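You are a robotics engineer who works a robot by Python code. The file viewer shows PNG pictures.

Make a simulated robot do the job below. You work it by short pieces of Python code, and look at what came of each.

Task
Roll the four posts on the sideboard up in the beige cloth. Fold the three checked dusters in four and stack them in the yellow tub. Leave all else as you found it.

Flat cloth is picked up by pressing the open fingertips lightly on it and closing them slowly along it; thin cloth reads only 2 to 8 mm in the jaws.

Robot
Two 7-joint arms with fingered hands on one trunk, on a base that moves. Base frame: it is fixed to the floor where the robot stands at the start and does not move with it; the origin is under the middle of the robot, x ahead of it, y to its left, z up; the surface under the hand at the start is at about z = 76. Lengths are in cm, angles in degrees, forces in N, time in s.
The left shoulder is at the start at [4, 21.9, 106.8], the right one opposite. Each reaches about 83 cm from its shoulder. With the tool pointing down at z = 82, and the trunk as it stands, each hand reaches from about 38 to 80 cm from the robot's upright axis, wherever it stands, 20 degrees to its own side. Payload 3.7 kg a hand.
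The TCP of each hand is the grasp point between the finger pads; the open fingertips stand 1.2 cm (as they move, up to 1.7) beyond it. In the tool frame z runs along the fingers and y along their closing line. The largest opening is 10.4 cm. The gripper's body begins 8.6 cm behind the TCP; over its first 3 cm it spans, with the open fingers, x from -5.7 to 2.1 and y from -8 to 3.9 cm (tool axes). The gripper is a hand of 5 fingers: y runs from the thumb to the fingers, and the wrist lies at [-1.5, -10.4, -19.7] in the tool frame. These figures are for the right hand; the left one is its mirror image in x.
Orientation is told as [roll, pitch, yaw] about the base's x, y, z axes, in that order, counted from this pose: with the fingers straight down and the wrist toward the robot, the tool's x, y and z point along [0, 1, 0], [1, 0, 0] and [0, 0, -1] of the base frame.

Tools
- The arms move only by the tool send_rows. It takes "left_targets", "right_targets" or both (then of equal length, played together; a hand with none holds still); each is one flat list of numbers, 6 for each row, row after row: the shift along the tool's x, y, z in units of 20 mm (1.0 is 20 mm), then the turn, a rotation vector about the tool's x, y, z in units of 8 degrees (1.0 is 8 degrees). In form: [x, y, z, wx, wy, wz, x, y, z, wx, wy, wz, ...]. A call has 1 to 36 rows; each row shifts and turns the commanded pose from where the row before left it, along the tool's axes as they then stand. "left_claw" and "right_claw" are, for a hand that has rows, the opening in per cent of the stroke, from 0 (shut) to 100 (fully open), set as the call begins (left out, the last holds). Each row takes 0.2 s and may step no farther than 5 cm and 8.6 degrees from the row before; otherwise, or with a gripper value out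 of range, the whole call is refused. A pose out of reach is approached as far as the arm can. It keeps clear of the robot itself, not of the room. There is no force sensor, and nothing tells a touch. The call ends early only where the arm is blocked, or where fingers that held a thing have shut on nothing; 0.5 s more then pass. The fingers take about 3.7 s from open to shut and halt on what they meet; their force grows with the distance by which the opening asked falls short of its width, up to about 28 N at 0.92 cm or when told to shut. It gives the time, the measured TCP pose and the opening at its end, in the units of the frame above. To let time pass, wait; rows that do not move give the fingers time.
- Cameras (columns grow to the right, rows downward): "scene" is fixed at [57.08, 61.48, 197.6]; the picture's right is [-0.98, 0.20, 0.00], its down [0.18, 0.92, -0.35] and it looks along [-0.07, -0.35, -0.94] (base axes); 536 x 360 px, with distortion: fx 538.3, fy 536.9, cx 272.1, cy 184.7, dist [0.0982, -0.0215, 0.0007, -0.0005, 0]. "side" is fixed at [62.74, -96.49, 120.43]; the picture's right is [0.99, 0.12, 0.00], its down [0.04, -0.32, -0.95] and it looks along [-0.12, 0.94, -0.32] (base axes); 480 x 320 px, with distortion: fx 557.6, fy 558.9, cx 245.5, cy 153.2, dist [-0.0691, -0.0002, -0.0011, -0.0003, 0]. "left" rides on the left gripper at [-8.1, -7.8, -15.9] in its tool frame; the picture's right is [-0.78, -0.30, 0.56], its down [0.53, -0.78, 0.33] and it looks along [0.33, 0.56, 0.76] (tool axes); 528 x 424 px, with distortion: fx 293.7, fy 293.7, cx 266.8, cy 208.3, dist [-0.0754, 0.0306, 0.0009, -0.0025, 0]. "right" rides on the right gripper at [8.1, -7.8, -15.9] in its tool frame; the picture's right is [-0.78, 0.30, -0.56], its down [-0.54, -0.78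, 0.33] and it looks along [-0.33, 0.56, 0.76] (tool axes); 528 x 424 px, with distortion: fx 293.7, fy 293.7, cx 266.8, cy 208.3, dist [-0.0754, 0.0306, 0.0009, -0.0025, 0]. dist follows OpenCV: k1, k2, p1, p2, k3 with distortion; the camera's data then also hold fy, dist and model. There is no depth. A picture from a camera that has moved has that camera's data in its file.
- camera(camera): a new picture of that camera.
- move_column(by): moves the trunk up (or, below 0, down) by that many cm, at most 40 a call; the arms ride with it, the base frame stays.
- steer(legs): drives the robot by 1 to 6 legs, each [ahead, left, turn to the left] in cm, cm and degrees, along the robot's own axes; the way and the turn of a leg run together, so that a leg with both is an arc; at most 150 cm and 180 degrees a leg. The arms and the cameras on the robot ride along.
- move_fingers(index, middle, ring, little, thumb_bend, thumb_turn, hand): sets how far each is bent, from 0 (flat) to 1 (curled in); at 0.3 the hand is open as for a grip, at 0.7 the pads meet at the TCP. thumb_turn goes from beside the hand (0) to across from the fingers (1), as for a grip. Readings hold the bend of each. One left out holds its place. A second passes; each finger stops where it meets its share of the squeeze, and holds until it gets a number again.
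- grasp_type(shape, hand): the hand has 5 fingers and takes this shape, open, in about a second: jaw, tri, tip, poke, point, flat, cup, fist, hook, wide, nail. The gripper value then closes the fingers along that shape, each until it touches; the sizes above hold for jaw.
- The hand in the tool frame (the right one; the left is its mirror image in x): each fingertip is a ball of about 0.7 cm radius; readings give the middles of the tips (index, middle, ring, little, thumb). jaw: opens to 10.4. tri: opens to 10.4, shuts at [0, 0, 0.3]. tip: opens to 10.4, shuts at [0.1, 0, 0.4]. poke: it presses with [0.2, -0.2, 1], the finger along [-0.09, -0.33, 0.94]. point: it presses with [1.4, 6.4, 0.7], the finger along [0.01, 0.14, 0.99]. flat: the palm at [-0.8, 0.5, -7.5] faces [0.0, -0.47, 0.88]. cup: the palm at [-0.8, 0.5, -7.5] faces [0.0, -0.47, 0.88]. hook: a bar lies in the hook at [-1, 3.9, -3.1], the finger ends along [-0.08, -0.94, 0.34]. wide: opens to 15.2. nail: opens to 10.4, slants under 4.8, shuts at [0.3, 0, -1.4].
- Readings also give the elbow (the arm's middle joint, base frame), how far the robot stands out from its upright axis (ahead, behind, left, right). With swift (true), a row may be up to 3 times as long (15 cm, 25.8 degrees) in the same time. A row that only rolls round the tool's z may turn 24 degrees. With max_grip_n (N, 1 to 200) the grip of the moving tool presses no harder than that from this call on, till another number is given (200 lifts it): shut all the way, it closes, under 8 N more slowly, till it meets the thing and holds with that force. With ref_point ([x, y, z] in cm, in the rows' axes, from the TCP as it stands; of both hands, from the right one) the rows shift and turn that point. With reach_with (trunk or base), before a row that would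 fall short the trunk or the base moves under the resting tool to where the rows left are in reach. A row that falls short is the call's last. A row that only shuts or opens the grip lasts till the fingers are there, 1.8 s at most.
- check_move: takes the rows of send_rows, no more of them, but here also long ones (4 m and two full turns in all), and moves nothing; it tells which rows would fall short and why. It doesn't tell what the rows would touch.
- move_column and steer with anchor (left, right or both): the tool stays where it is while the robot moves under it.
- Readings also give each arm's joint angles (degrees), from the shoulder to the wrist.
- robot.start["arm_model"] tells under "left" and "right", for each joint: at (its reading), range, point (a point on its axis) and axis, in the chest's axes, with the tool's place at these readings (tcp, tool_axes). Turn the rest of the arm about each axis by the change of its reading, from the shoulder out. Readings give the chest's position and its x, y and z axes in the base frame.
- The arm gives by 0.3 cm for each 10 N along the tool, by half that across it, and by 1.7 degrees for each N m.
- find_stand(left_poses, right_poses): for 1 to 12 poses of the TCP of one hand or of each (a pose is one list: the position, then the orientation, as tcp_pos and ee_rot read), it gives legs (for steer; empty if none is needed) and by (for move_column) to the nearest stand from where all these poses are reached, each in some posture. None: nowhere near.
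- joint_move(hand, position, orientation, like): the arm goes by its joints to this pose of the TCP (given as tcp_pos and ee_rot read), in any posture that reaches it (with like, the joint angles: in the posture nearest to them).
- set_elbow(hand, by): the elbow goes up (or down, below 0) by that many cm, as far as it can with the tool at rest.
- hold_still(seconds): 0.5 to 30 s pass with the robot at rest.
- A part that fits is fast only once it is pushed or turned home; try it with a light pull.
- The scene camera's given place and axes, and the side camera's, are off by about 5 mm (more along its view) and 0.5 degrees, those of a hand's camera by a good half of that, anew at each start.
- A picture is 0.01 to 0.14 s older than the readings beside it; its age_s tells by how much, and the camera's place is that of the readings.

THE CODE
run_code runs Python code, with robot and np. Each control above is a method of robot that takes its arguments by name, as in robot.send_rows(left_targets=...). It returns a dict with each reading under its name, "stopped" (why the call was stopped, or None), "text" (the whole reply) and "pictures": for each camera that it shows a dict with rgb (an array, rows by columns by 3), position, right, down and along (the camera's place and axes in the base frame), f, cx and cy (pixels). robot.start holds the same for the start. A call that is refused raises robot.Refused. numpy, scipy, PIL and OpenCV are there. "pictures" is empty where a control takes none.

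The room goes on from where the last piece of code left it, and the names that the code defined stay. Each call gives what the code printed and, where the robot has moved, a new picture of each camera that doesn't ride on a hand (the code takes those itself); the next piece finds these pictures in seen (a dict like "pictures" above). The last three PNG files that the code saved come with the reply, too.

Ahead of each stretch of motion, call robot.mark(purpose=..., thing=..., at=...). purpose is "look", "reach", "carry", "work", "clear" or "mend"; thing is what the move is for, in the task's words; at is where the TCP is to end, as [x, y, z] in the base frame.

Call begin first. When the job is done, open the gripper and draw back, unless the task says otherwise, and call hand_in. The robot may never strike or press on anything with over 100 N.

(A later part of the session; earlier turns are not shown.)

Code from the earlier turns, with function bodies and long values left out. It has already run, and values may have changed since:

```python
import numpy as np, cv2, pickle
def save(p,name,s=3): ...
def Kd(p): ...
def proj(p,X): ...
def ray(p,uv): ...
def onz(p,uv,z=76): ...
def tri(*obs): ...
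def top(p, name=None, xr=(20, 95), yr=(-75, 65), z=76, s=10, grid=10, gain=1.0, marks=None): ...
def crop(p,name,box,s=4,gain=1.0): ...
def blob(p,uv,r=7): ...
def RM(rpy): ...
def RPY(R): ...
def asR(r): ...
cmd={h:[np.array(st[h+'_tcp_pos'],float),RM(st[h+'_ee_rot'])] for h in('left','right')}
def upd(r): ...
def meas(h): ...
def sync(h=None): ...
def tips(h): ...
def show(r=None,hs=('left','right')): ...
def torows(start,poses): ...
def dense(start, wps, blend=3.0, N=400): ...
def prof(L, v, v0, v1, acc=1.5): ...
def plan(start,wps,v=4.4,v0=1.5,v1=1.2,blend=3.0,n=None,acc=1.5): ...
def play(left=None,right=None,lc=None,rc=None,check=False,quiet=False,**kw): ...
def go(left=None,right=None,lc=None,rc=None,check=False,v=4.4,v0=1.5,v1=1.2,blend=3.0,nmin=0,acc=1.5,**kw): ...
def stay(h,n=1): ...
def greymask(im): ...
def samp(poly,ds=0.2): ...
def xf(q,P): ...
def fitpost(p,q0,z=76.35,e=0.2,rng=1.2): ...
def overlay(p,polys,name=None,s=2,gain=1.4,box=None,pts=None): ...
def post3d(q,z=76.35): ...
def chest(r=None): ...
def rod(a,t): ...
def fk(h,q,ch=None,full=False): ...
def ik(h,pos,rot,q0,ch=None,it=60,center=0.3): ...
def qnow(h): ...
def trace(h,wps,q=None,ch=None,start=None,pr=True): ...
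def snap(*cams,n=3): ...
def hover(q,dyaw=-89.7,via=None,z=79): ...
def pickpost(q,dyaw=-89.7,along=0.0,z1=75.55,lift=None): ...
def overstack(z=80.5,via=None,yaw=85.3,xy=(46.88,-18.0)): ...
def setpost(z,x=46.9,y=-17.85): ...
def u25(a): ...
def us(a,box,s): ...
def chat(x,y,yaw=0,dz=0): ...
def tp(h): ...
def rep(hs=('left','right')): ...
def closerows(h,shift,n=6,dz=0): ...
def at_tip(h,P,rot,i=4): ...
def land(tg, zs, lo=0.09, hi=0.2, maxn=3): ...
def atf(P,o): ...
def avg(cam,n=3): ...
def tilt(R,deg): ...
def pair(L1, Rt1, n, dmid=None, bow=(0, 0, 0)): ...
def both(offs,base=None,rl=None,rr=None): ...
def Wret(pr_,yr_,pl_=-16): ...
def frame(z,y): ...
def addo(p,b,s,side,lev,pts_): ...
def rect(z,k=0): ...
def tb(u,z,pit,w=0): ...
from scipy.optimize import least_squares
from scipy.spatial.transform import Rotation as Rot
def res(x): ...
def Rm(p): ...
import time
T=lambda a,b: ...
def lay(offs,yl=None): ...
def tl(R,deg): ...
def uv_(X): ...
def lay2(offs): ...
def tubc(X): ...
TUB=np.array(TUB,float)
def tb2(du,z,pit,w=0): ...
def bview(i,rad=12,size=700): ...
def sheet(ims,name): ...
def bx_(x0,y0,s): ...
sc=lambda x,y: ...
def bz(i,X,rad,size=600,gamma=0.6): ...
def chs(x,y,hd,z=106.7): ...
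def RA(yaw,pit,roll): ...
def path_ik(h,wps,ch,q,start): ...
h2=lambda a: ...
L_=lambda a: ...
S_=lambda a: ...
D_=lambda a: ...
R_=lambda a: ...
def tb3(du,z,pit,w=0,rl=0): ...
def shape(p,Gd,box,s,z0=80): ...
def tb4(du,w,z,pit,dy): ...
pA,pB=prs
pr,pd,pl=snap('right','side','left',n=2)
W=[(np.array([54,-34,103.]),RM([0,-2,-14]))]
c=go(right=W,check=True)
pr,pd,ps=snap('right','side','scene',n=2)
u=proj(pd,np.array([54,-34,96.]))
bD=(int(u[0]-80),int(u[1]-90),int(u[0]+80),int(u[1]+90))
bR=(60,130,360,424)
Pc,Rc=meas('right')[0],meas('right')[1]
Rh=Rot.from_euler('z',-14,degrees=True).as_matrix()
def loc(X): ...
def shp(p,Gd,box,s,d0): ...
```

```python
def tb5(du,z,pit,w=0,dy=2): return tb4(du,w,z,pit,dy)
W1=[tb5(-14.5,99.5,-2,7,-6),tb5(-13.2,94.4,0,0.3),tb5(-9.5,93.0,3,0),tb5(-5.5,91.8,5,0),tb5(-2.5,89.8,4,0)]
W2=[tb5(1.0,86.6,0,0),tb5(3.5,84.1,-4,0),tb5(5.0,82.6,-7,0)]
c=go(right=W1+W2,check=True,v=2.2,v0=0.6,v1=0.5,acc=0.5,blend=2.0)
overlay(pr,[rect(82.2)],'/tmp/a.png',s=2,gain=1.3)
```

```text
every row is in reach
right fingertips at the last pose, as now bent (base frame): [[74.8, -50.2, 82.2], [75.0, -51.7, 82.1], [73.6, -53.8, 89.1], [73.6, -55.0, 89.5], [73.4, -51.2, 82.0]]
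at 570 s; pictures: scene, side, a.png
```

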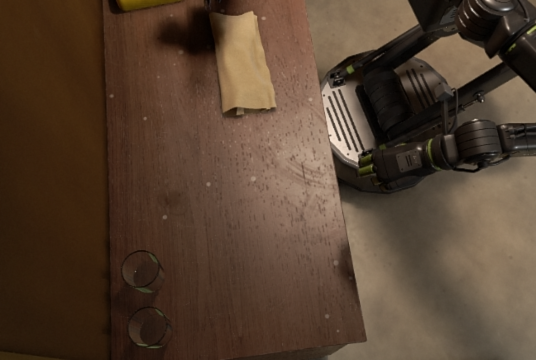

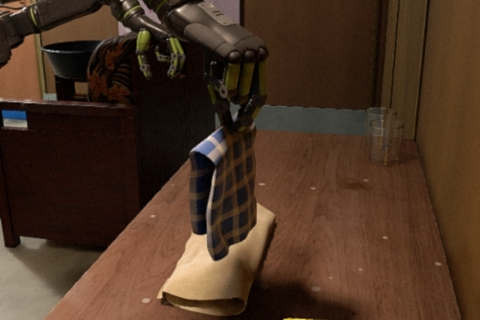

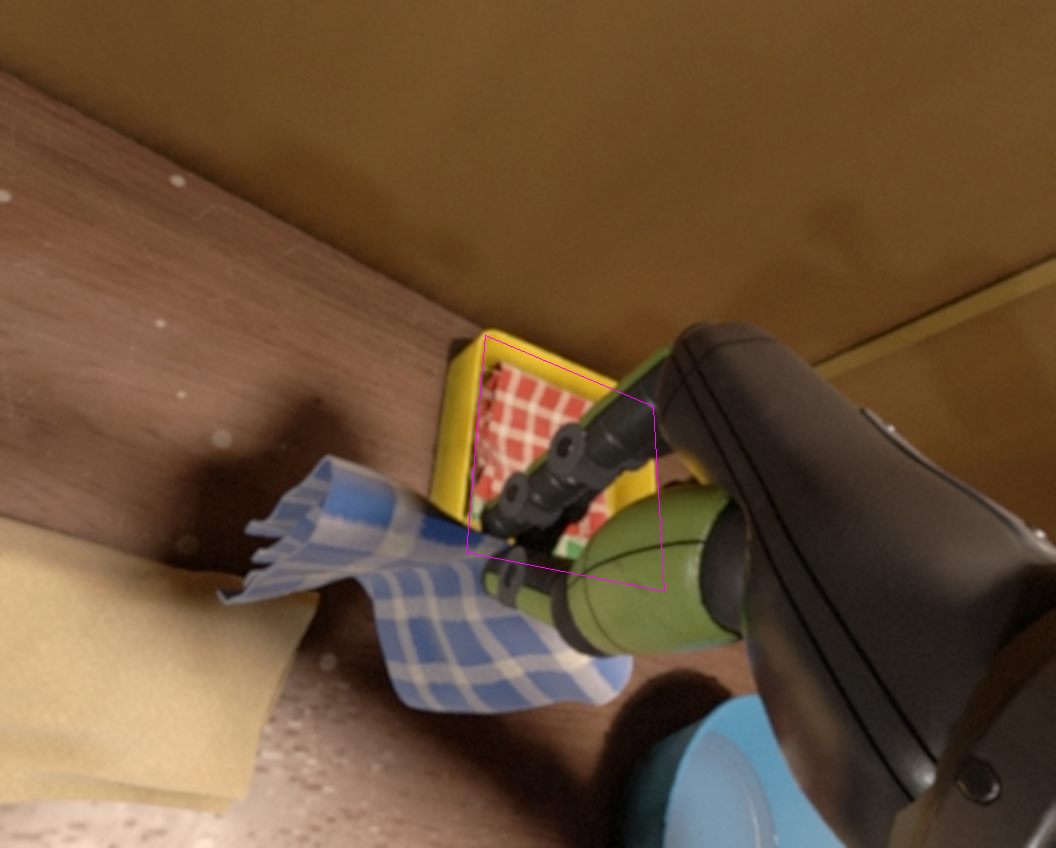

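```python
print(TUB,[tubc(X) for X in rect(82.2)])
top(pr,'/tmp/a.png',xr=(54,86),yr=(-66,-36),z=82.2,s=30,grid=2,gain=1.3)
top(pA,'/tmp/b.png',xr=(54,86),yr=(-66,-36),z=82.2,s=30,grid=2,gain=1.3)
```

```text
[ 69.55790856 -51.50007062   3.3759239    9.30203431   9.84941866  82.20341606  -0.00690804] [array([9.3, 9.8]), array([ 9.3, -9.8]), array([-9.3, -9.8]), array([-9.3,  9.8])]
at 570 s; pictures: a.png, b.png
```

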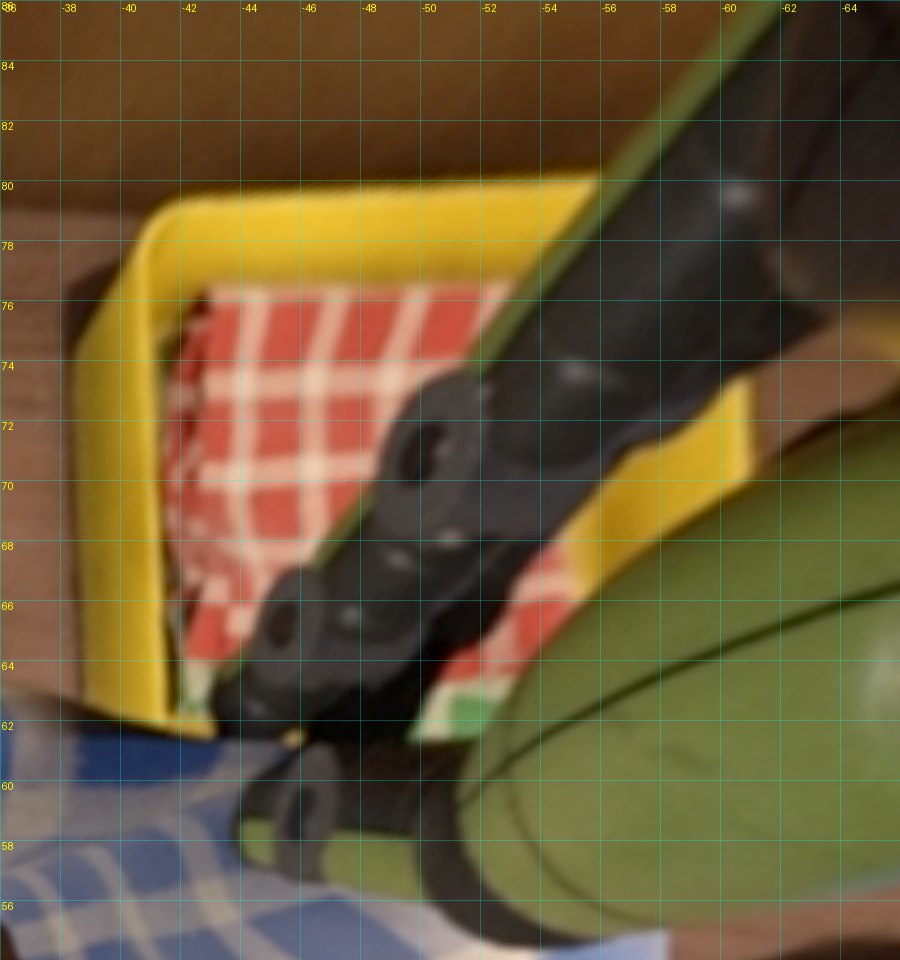

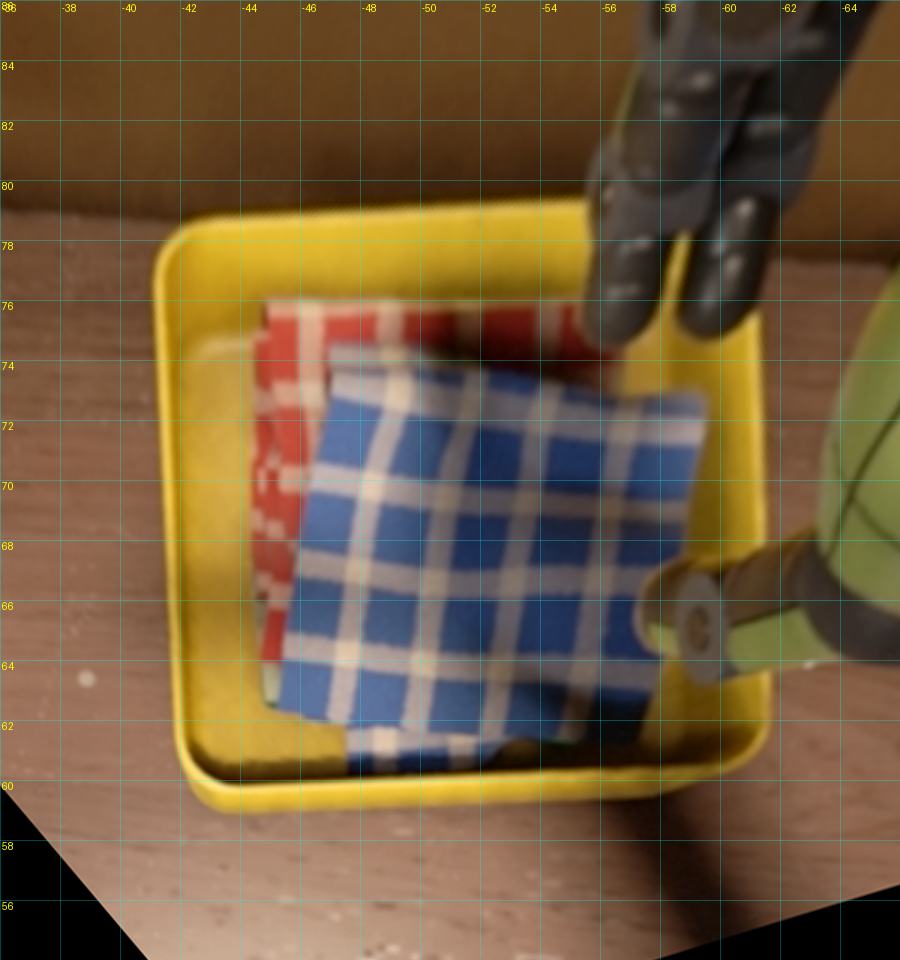

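```python
robot.mark(purpose="mend",thing="blue checked duster",at=[float(a) for a in W2[-1][0]])
go(right=W1,v=2.0,v0=0.6,v1=0.6,acc=0.5,blend=2.0)
time.sleep(1.0)
pr=snap('right',n=2)
crop(pr,'/tmp/a.png',(40,130,380,424),3.1,1.3)
```

```text
t 573.8 stopped None base [-1.53, -23.07, 5.5] chest z 106.75
  right [67.04, -51.57, 89.74] [-0.3, 4.0, 5.3] gap 0.0 err [-0.02  0.08 -0.06] q [99.5, 45.0, -101.2, 62.4, 87.0, -57.8, 20.1] elb [30.21, -63.11, 110.4]
at 574 s; pictures: scene, side, a.png
```

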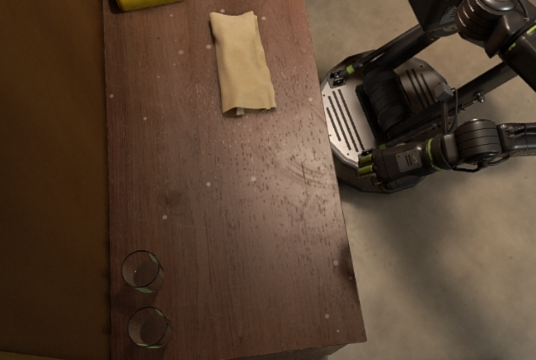

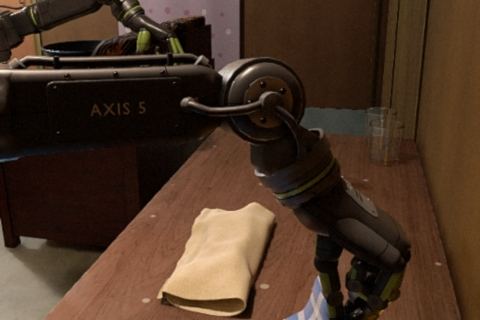

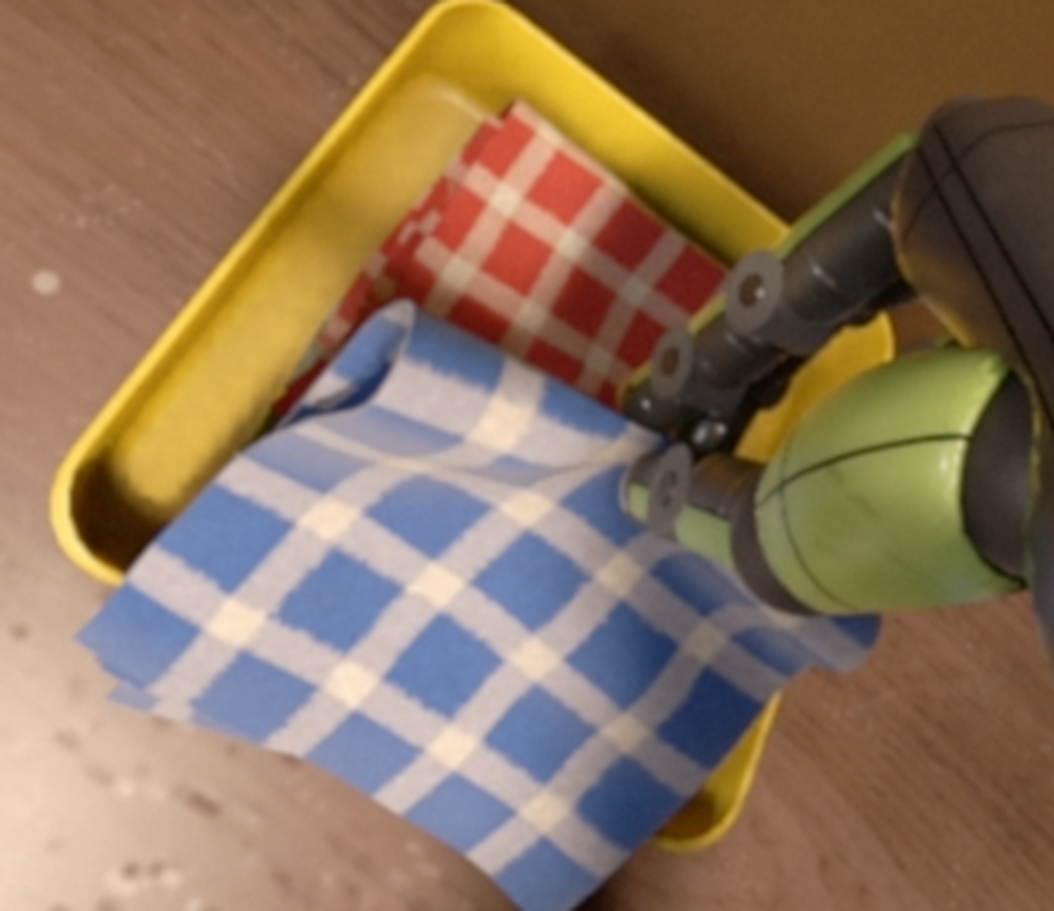

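```python
go(right=W2,v=1.3,v0=0.6,v1=0.4,acc=0.4,blend=1.5)
time.sleep(1.0)
pr=snap('right',n=2)
crop(pr,'/tmp/a.png',(0,100,380,424),2.8,1.3)
top(pr,'/tmp/b.png',xr=(57,83),yr=(-64,-38),z=79,s=34,grid=2,gain=1.3)
```

```text
t 577.0 stopped None base [-1.53, -23.07, 5.5] chest z 106.71
  right [74.55, -51.13, 82.62] [-0.2, -7.1, 5.4] gap 0.0 err [0.   0.08 0.02] q [87.5, 35.4, -99.3, 43.4, 87.6, -37.7, 12.5] elb [33.21, -58.5, 105.31]
at 577 s; pictures: scene, side, a.png, b.png
```

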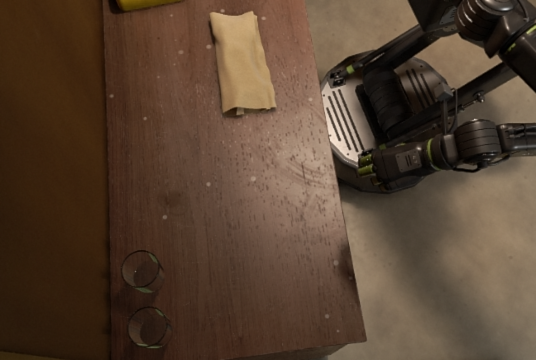

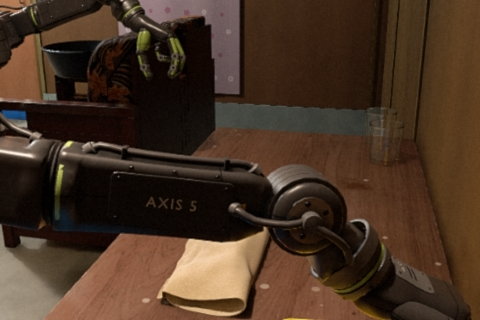

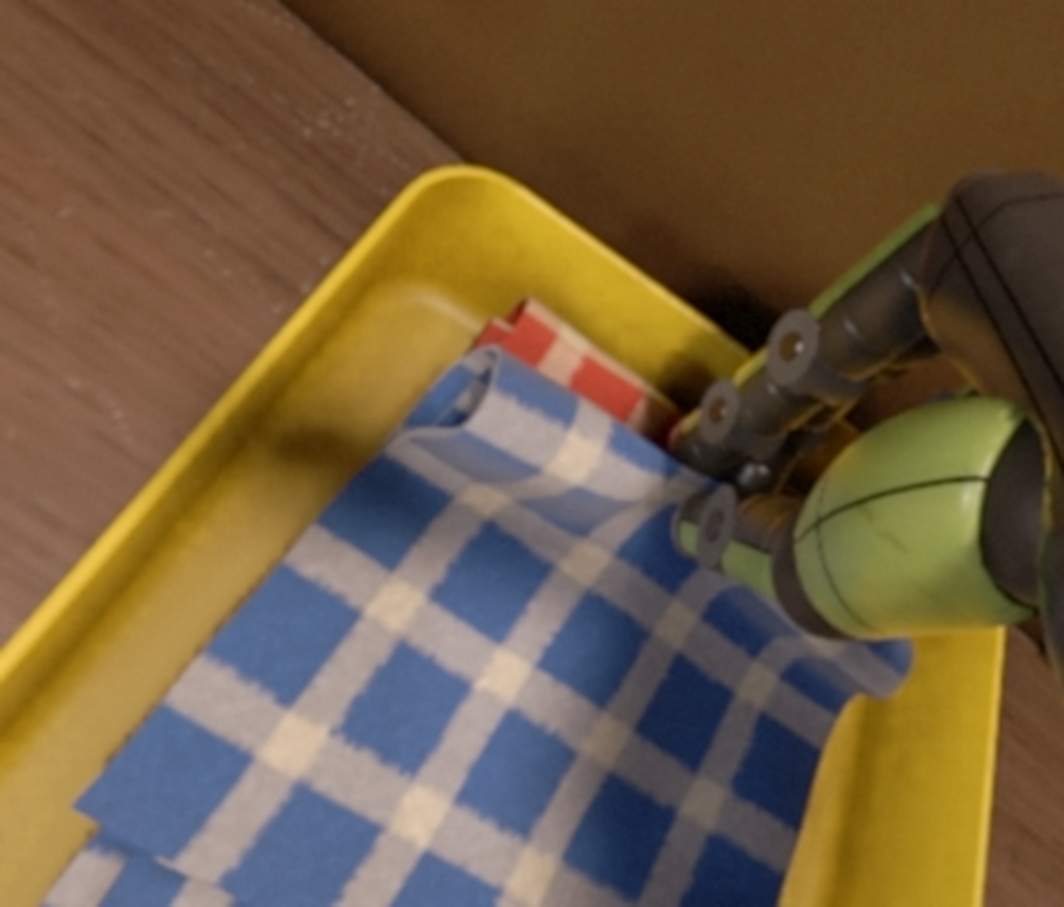

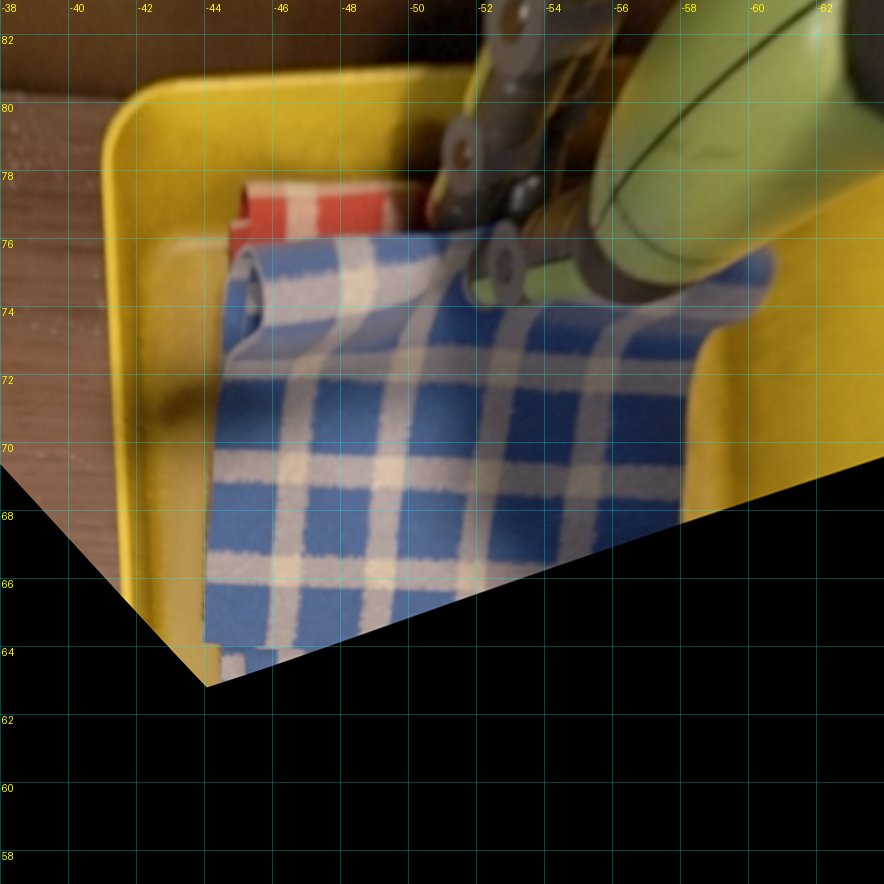

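```python
W3=[tb5(3.7,81.9,2,0,3)]
c=go(right=W3,check=True)
if 'short' not in c['text']:
    robot.mark(purpose="mend",thing="blue checked duster",at=[float(a) for a in W3[-1][0]])
    go(right=W3,v=0.6,v0=0.3,v1=0.3,acc=0.2,nmin=5)
time.sleep(0.6)
pr=snap('right',n=2)
crop(pr,'/tmp/a.png',(0,100,380,424),2.8,1.3)
top(pr,'/tmp/b.png',xr=(57,83),yr=(-64,-38),z=78.5,s=34,grid=2,gain=1.3)
```

```text
every row is in reach
right fingertips at the last pose, as now bent (base frame): [[73.4, -50.3, 81.5], [73.6, -51.8, 81.4], [73.3, -53.7, 88.5], [73.4, -54.9, 88.9], [72.1, -51.3, 81.5]]
t 579.6 stopped None base [-1.53, -23.07, 5.5] chest z 106.71
  right [73.24, -51.2, 81.9] [-0.1, 2.1, 6.2] gap 0.0 err [-0.01  0.08  0.  ] q [86.9, 29.5, -95.9, 31.3, 94.1, -48.9, 1.4] elb [34.49, -55.49, 105.0]
at 580 s; pictures: scene, side, a.png, b.png
```

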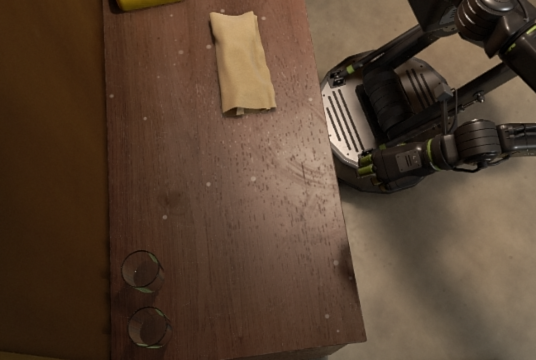

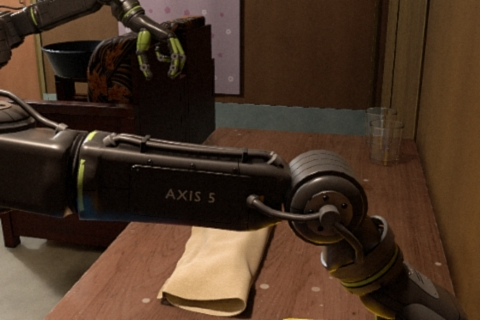

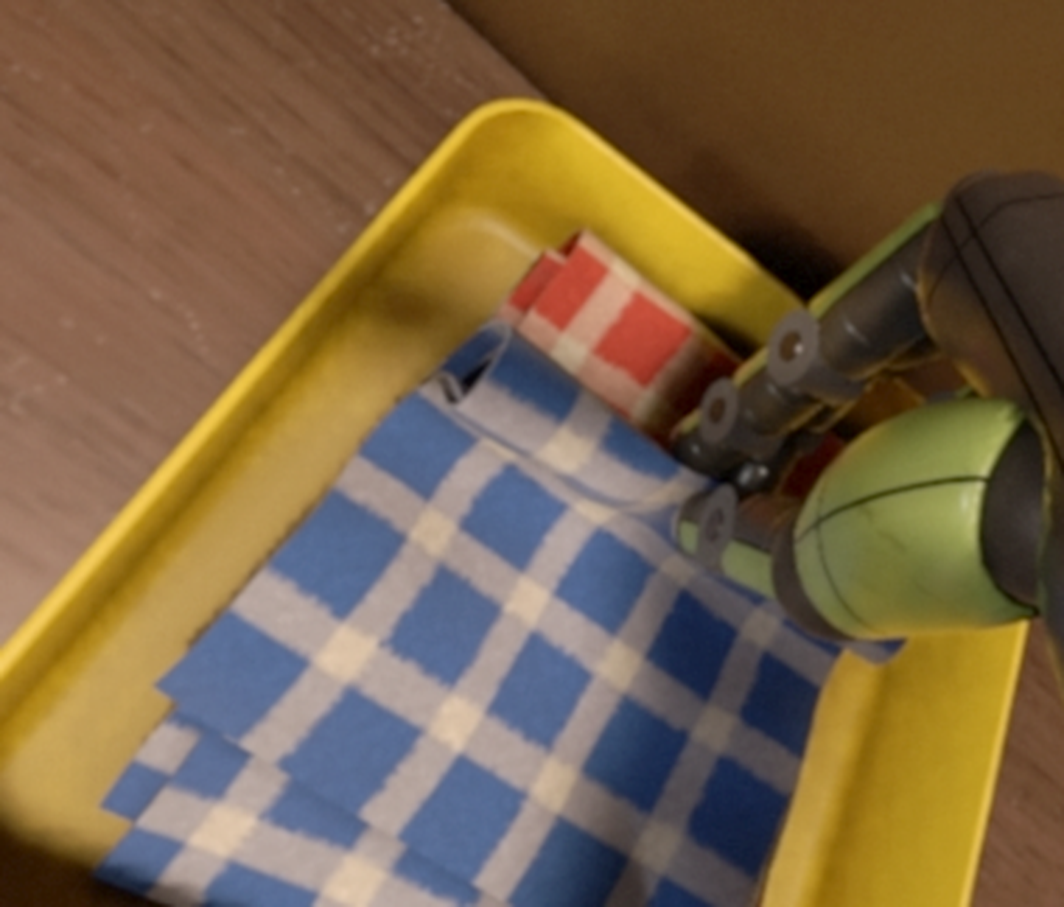

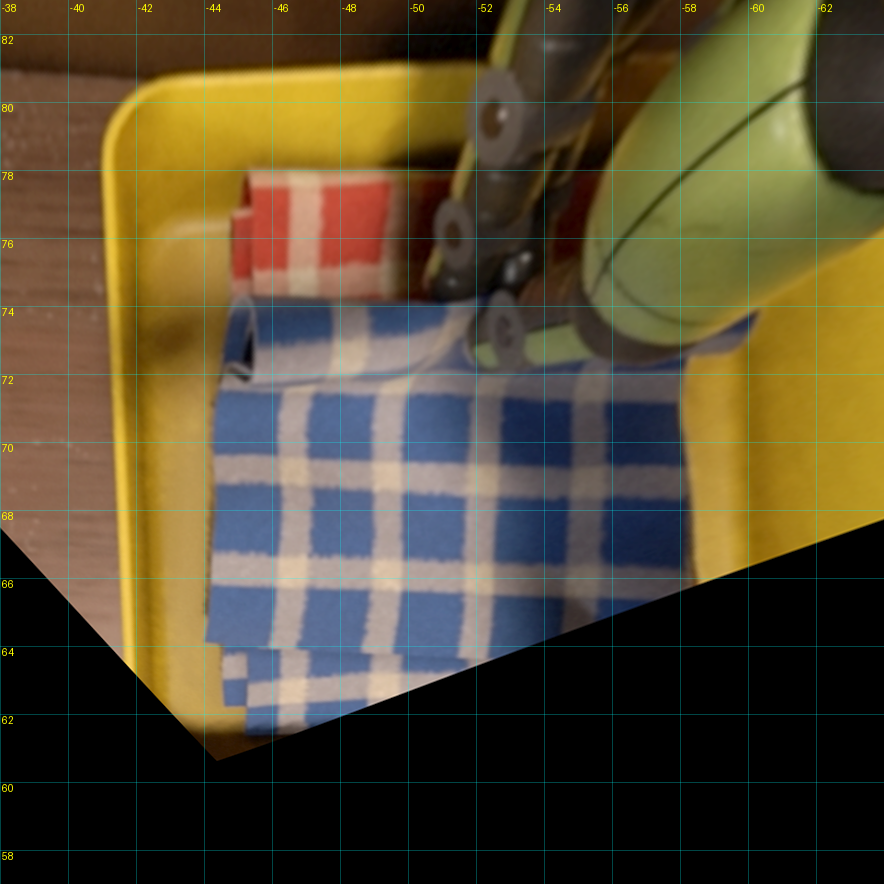

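```python
Wr=[tb5(4.5,82.4,-7,0,3)]
robot.mark(purpose="clear",thing="blue checked duster",at=[float(a) for a in tb5(-6,96.5,-2,0,0)[0]])
P=plan(cmd['right'],Wr,0.5,0.3,0.2,1.0,5,0.2)
print(len(P))
play(right=P+[P[-1]]*max(0,7-len(P)),rc=32)
pr=snap('right',n=1)
crop(pr,'/tmp/a.png',(0,100,380,424),2.8,1.3)
print([tubc(t) for t in tips('right')],tips('right')[:,2])
```

```text
5
t 581.0 stopped None base [-1.53, -23.07, 5.5] chest z 106.71
  right [74.02, -51.22, 82.34] [-0.2, -6.8, 6.3] gap 3.46 err [-0.03  0.02 -0.06] q [87.0, 36.7, -98.1, 45.4, 86.5, -38.0, 12.3] elb [32.8, -59.21, 105.09]
[array([6.8, 1. ]), array([ 7. , -0.7]), array([ 3.2, -2.5]), array([ 3.2, -3.8]), array([ 2.1, -0.1])] [82.1770783  82.24560841 87.77319    88.38950138 81.83020584]
at 581 s; pictures: scene, side, a.png
```

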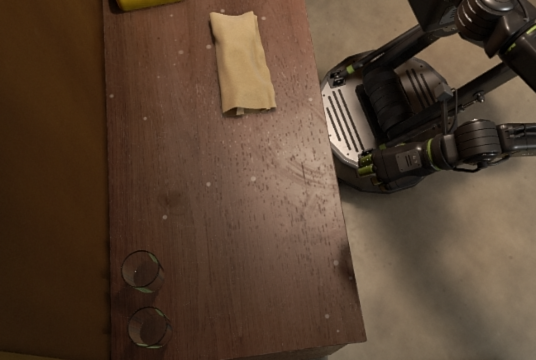

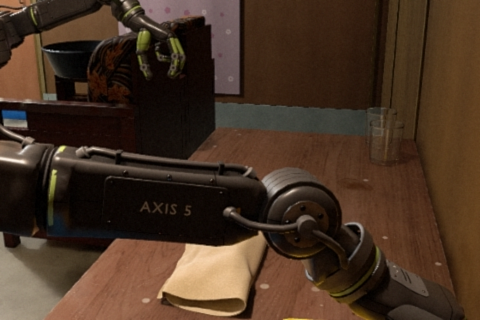

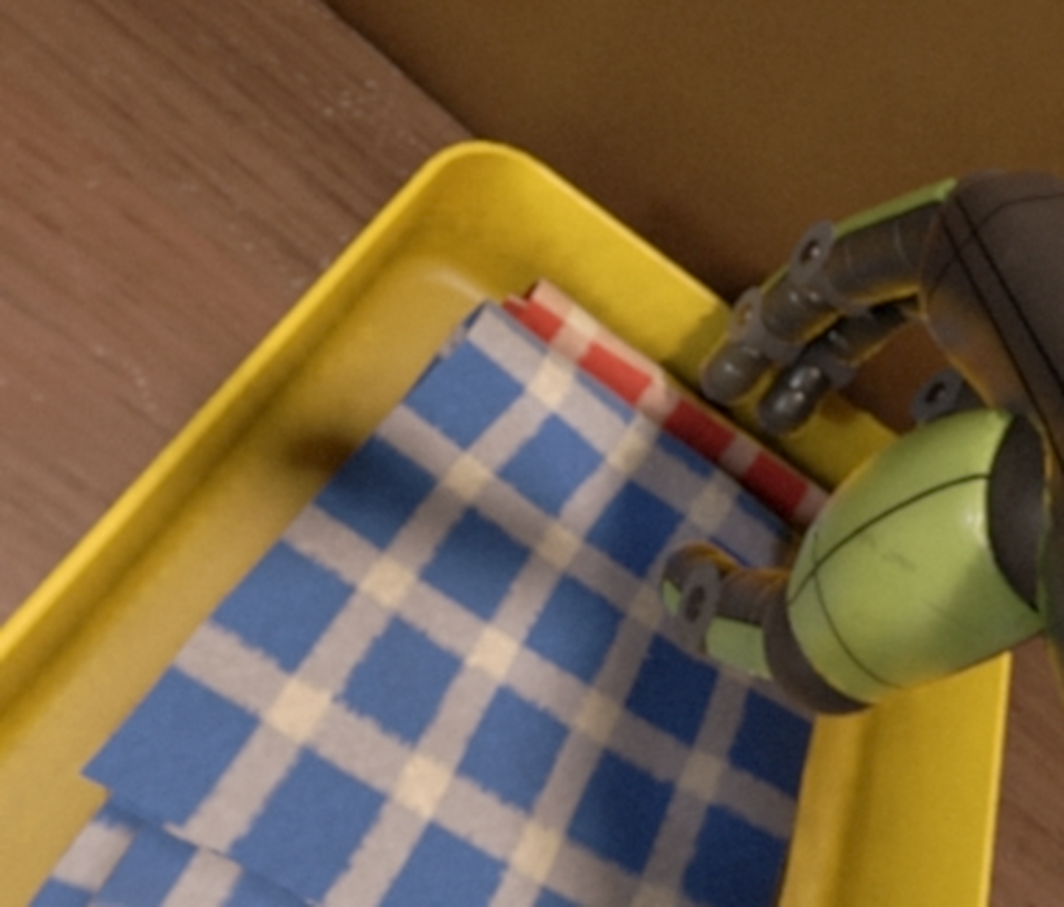

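```python
W=[tb5(3.6,86,-6,0,3),tb5(0.5,91.5,-4,0,2),tb5(-7,97,-2,0,0)]
c=go(right=W,check=True)
if 'short' not in c['text']:
    go(right=W,v=3.2,v0=1.2,v1=0.8,rc=60)
pr=snap('right',n=4)
crop(pr,'/tmp/a.png',(70,130,310,370),4.4,1.3)
top(pr,'/tmp/b.png',xr=(57,83),yr=(-64,-38),z=78.5,s=36,grid=2,gain=1.3)
```

```text
every row is in reach
right fingertips at the last pose, as now bent (base frame): [[64.9, -50.8, 96.6], [65.0, -52.5, 96.6], [61.8, -54.4, 102.4], [61.7, -55.6, 103.1], [60.0, -52.0, 96.6]]
t 583.2 stopped None base [-1.53, -23.07, 5.5] chest z 106.75
  right [62.51, -51.82, 97.02] [-0.3, -1.9, 3.6] gap 6.12 err [-0.06  0.09  0.02] q [110.1, 55.4, -102.4, 82.1, 80.9, -61.8, 31.8] elb [25.59, -67.51, 113.11]
at 583 s; pictures: scene, side, a.png, b.png
```

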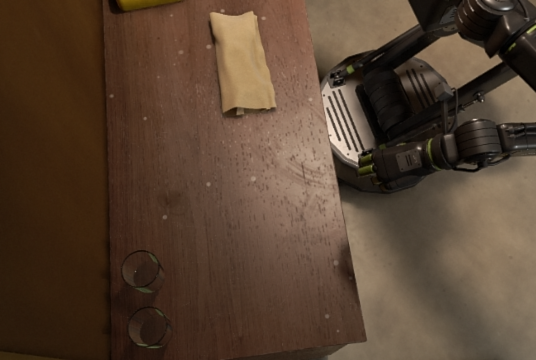

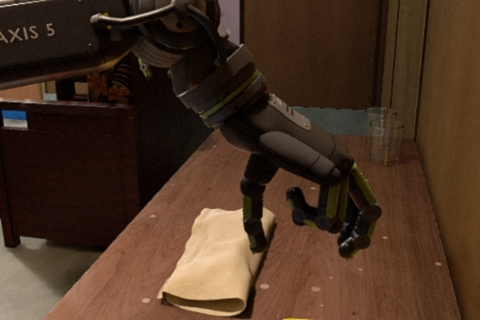

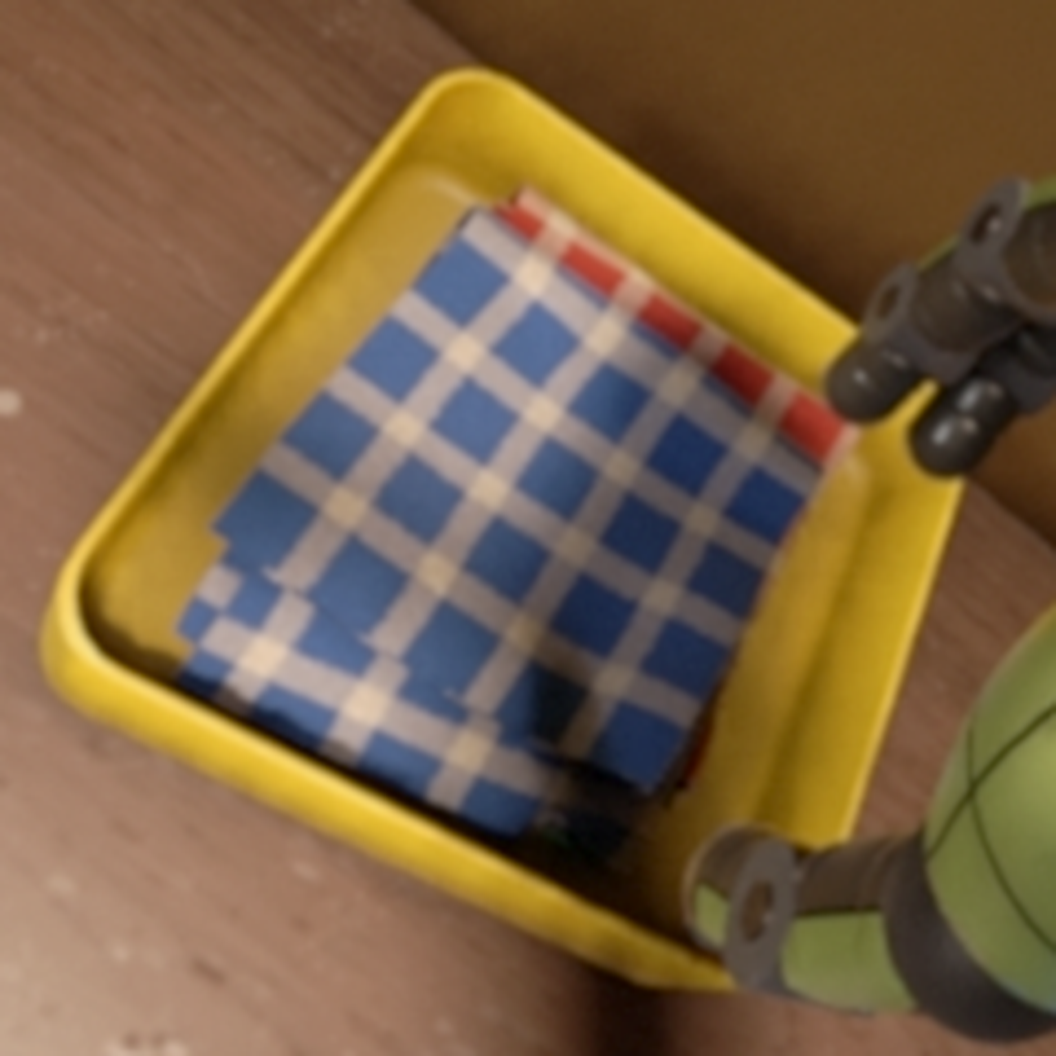

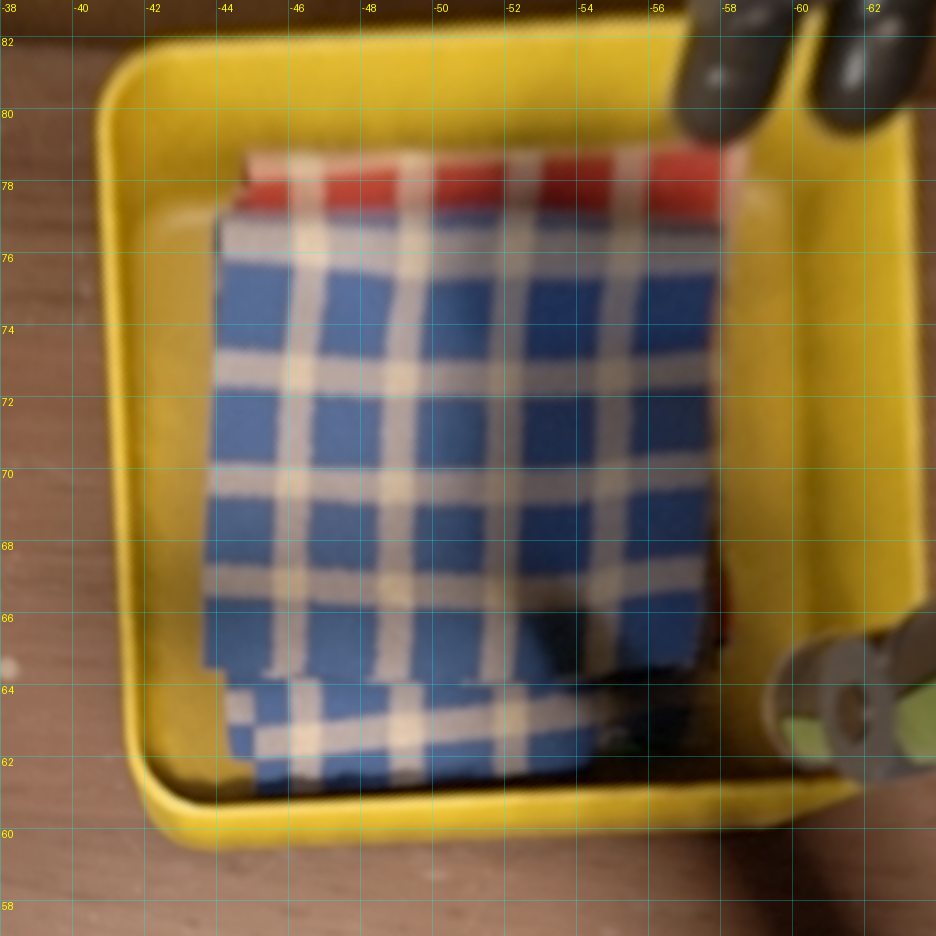

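```python
pr=snap('right',n=12)
crop(pr,'/tmp/a.png',(100,240,250,360),7,2.6)
bx=(70,130,310,370)
Gd={(0,0):(535,272),(0,1):(605,332),(0,2):(680,385),(0,3):(752,440),
    (1,0):(465,352),(1,1):(540,413),(1,2):(620,468),(1,3):(703,522),
    (2,0):(405,430),(2,1):(487,488),(2,2):(572,545),(2,3):(660,597),
    (3,0):(345,508),(3,1):(435,573),(3,2):(525,633),(3,3):(612,683)}
shape(pr,Gd,bx,4.4)
```

```text
(0, 0) [5.6 4.7] 80.7
(0, 1) [5.7 2. ] 80.0
(0, 2) [ 5.4 -0.8] 80.2
(0, 3) [ 5.2 -3.6] 80.1
(1, 0) [3.1 5.1] 79.0
(1, 1) [3.  2.3] 78.6
(1, 2) [ 2.7 -0.6] 78.7
(1, 3) [ 2.4 -3.5] 79.1
(2, 0) [0.2 5.3] 78.7
(2, 1) [0.  2.6] 78.6
(2, 2) [-0.2 -0.3] 78.7
(2, 3) [-0.4 -3.2] 79.1
(3, 0) [-2.7  5.6] 79.0
(3, 1) [-2.9  2.7] 78.8
(3, 2) [-3.1 -0.2] 78.7
(3, 3) [-3.2 -3. ] 78.8
rms 0.07
at 583 s; pictures: a.png
```

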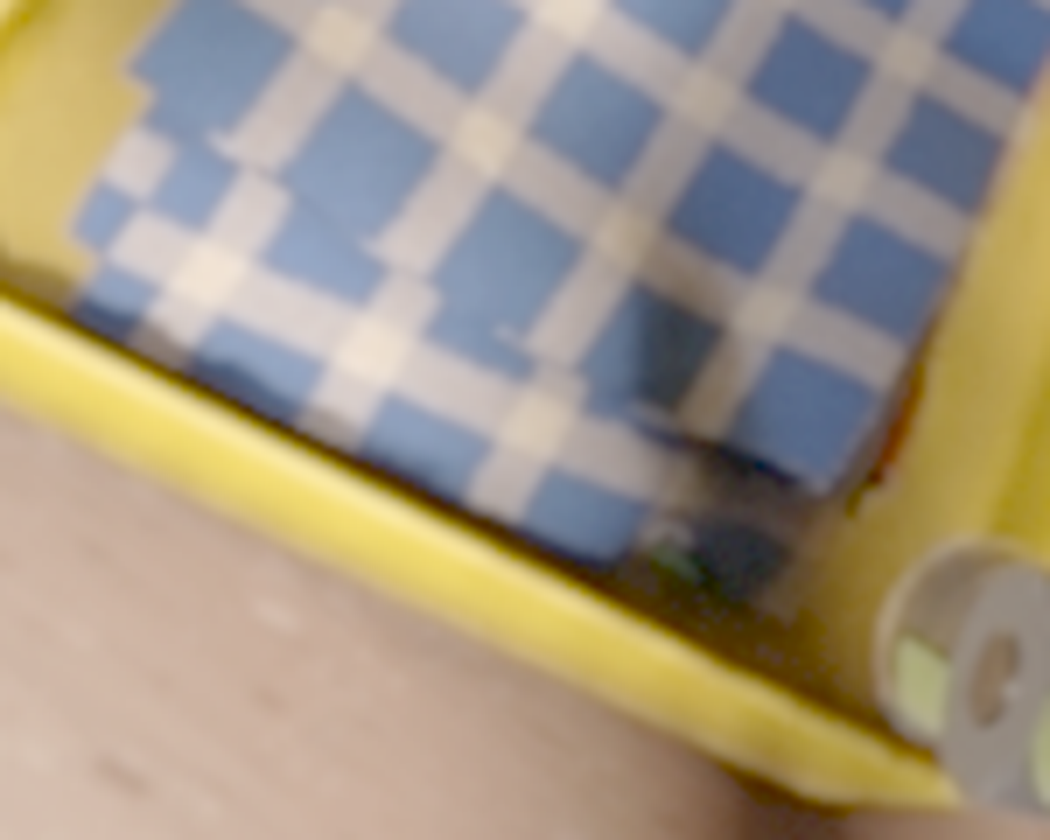

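```python
W=[(np.array([44,-52,103.]),RM([0,-8,0]))]
c=go(right=W,check=True)
if 'short' not in c['text']:
    robot.mark(purpose="clear",thing="checked dusters in the yellow tub",at=[44,-52,103])
    P=plan(cmd['right'],W,3.0,1.2,0.8,3.0,9,1.0)
    play(left=stay('left',len(P)),right=P,lc=100,rc=100)
ps,pd,pr,pl=snap('scene','side','right','left',n=4)
crop(ps,'/tmp/a.png',(170,0,320,135),7,1.3)
crop(pr,'/tmp/b.png',(0,0,528,424),2,1.3)
crop(pl,'/tmp/c.png',(400,30,528,180),7,1.0)
```

```text
every row is in reach
right fingertips at the last pose, as now bent (base frame): [[47.8, -51.0, 103.1], [47.8, -52.7, 103.1], [42.5, -54.4, 108.3], [42.3, -55.6, 109.0], [40.0, -51.9, 102.1]]
t 586.1 stopped None base [-1.53, -23.07, 5.5] chest z 106.83
  left [28.29, 24.34, 97.16] [-14.9, -5.2, 4.0] gap 10.39 err [-0.06  0.07 -0.07] q [99.4, 111.5, -80.1, 117.3, 105.0, -64.6, 8.6] elb [-11.99, 28.41, 105.59]
  right [43.93, -51.89, 102.92] [-0.4, -8.0, 0.2] gap 9.7 err [-0.07  0.11 -0.08] q [123.9, 80.8, -95.0, 126.6, 76.3, -81.4, 50.9] elb [13.6, -74.69, 110.7]
at 588 s; pictures: scene, side, a.png, b.png, c.png
```

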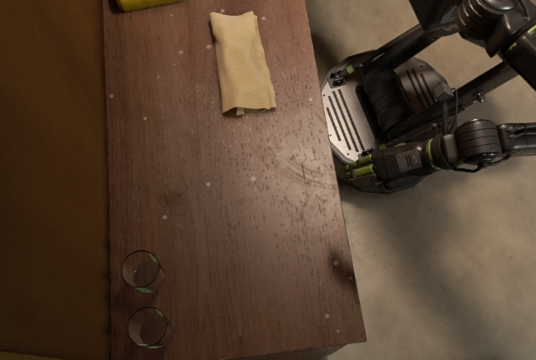

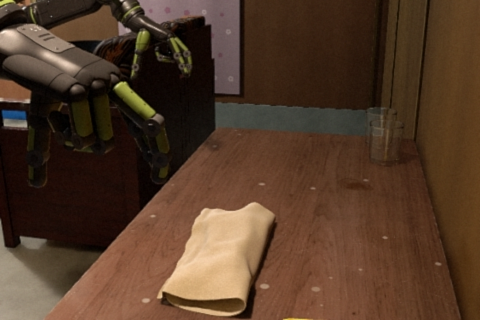

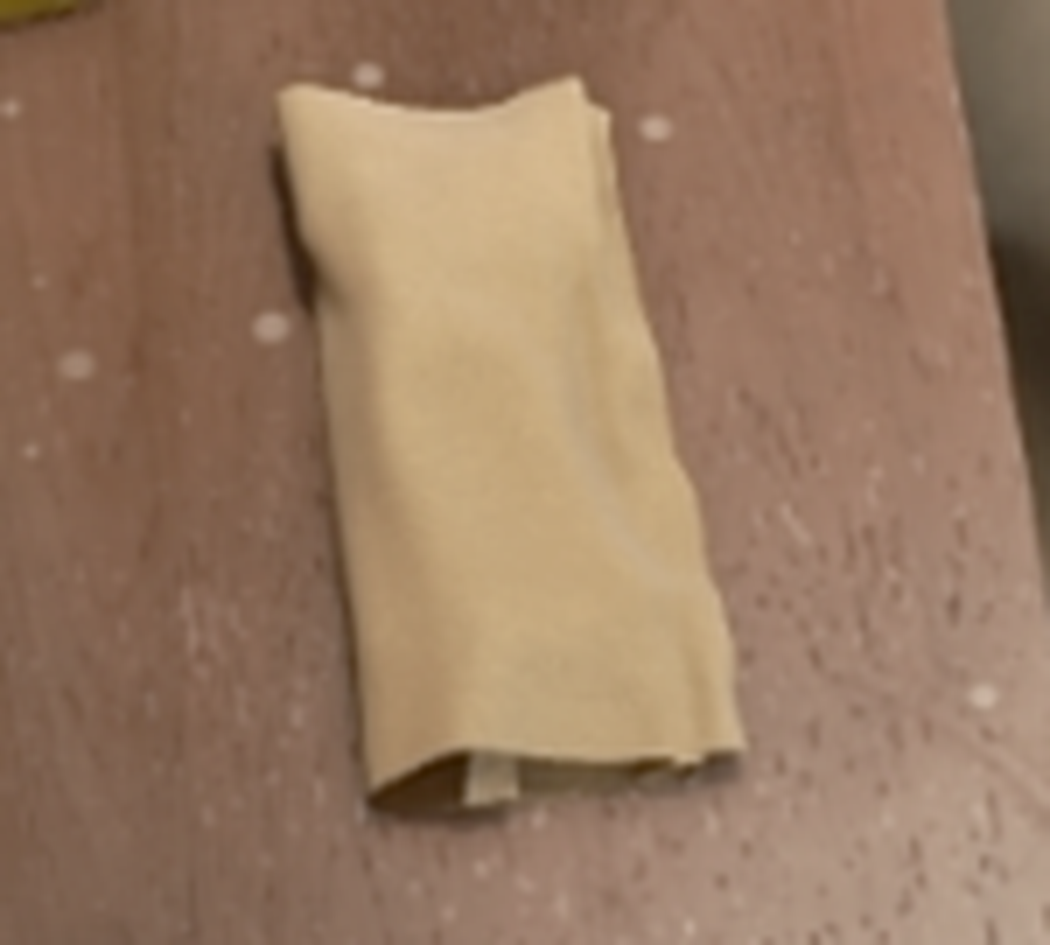

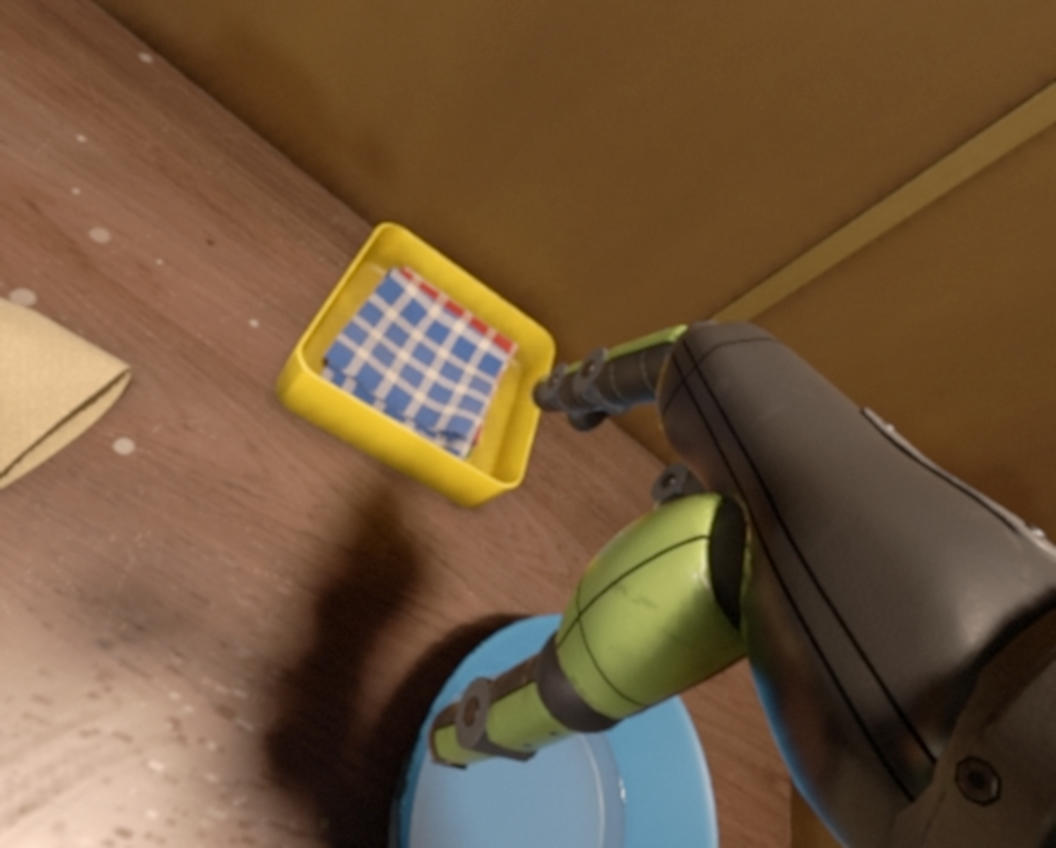

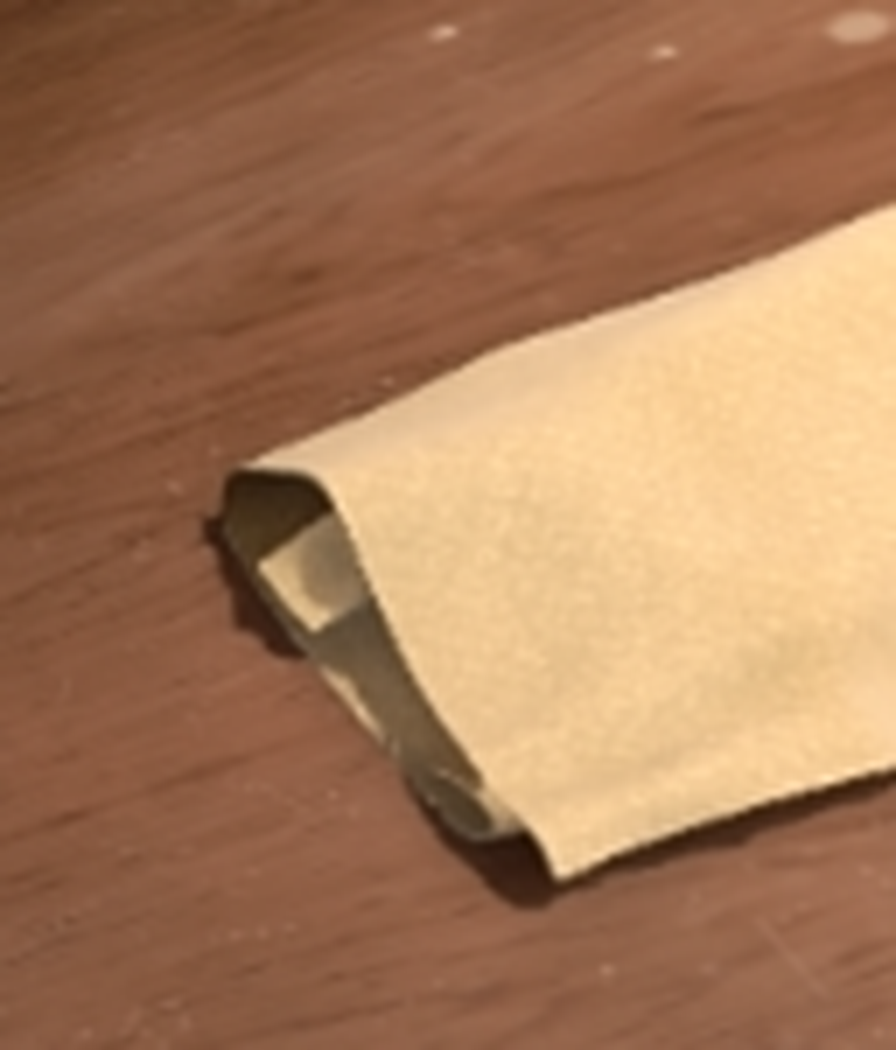

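Request:
hand_in()

```text
Handed in.
```

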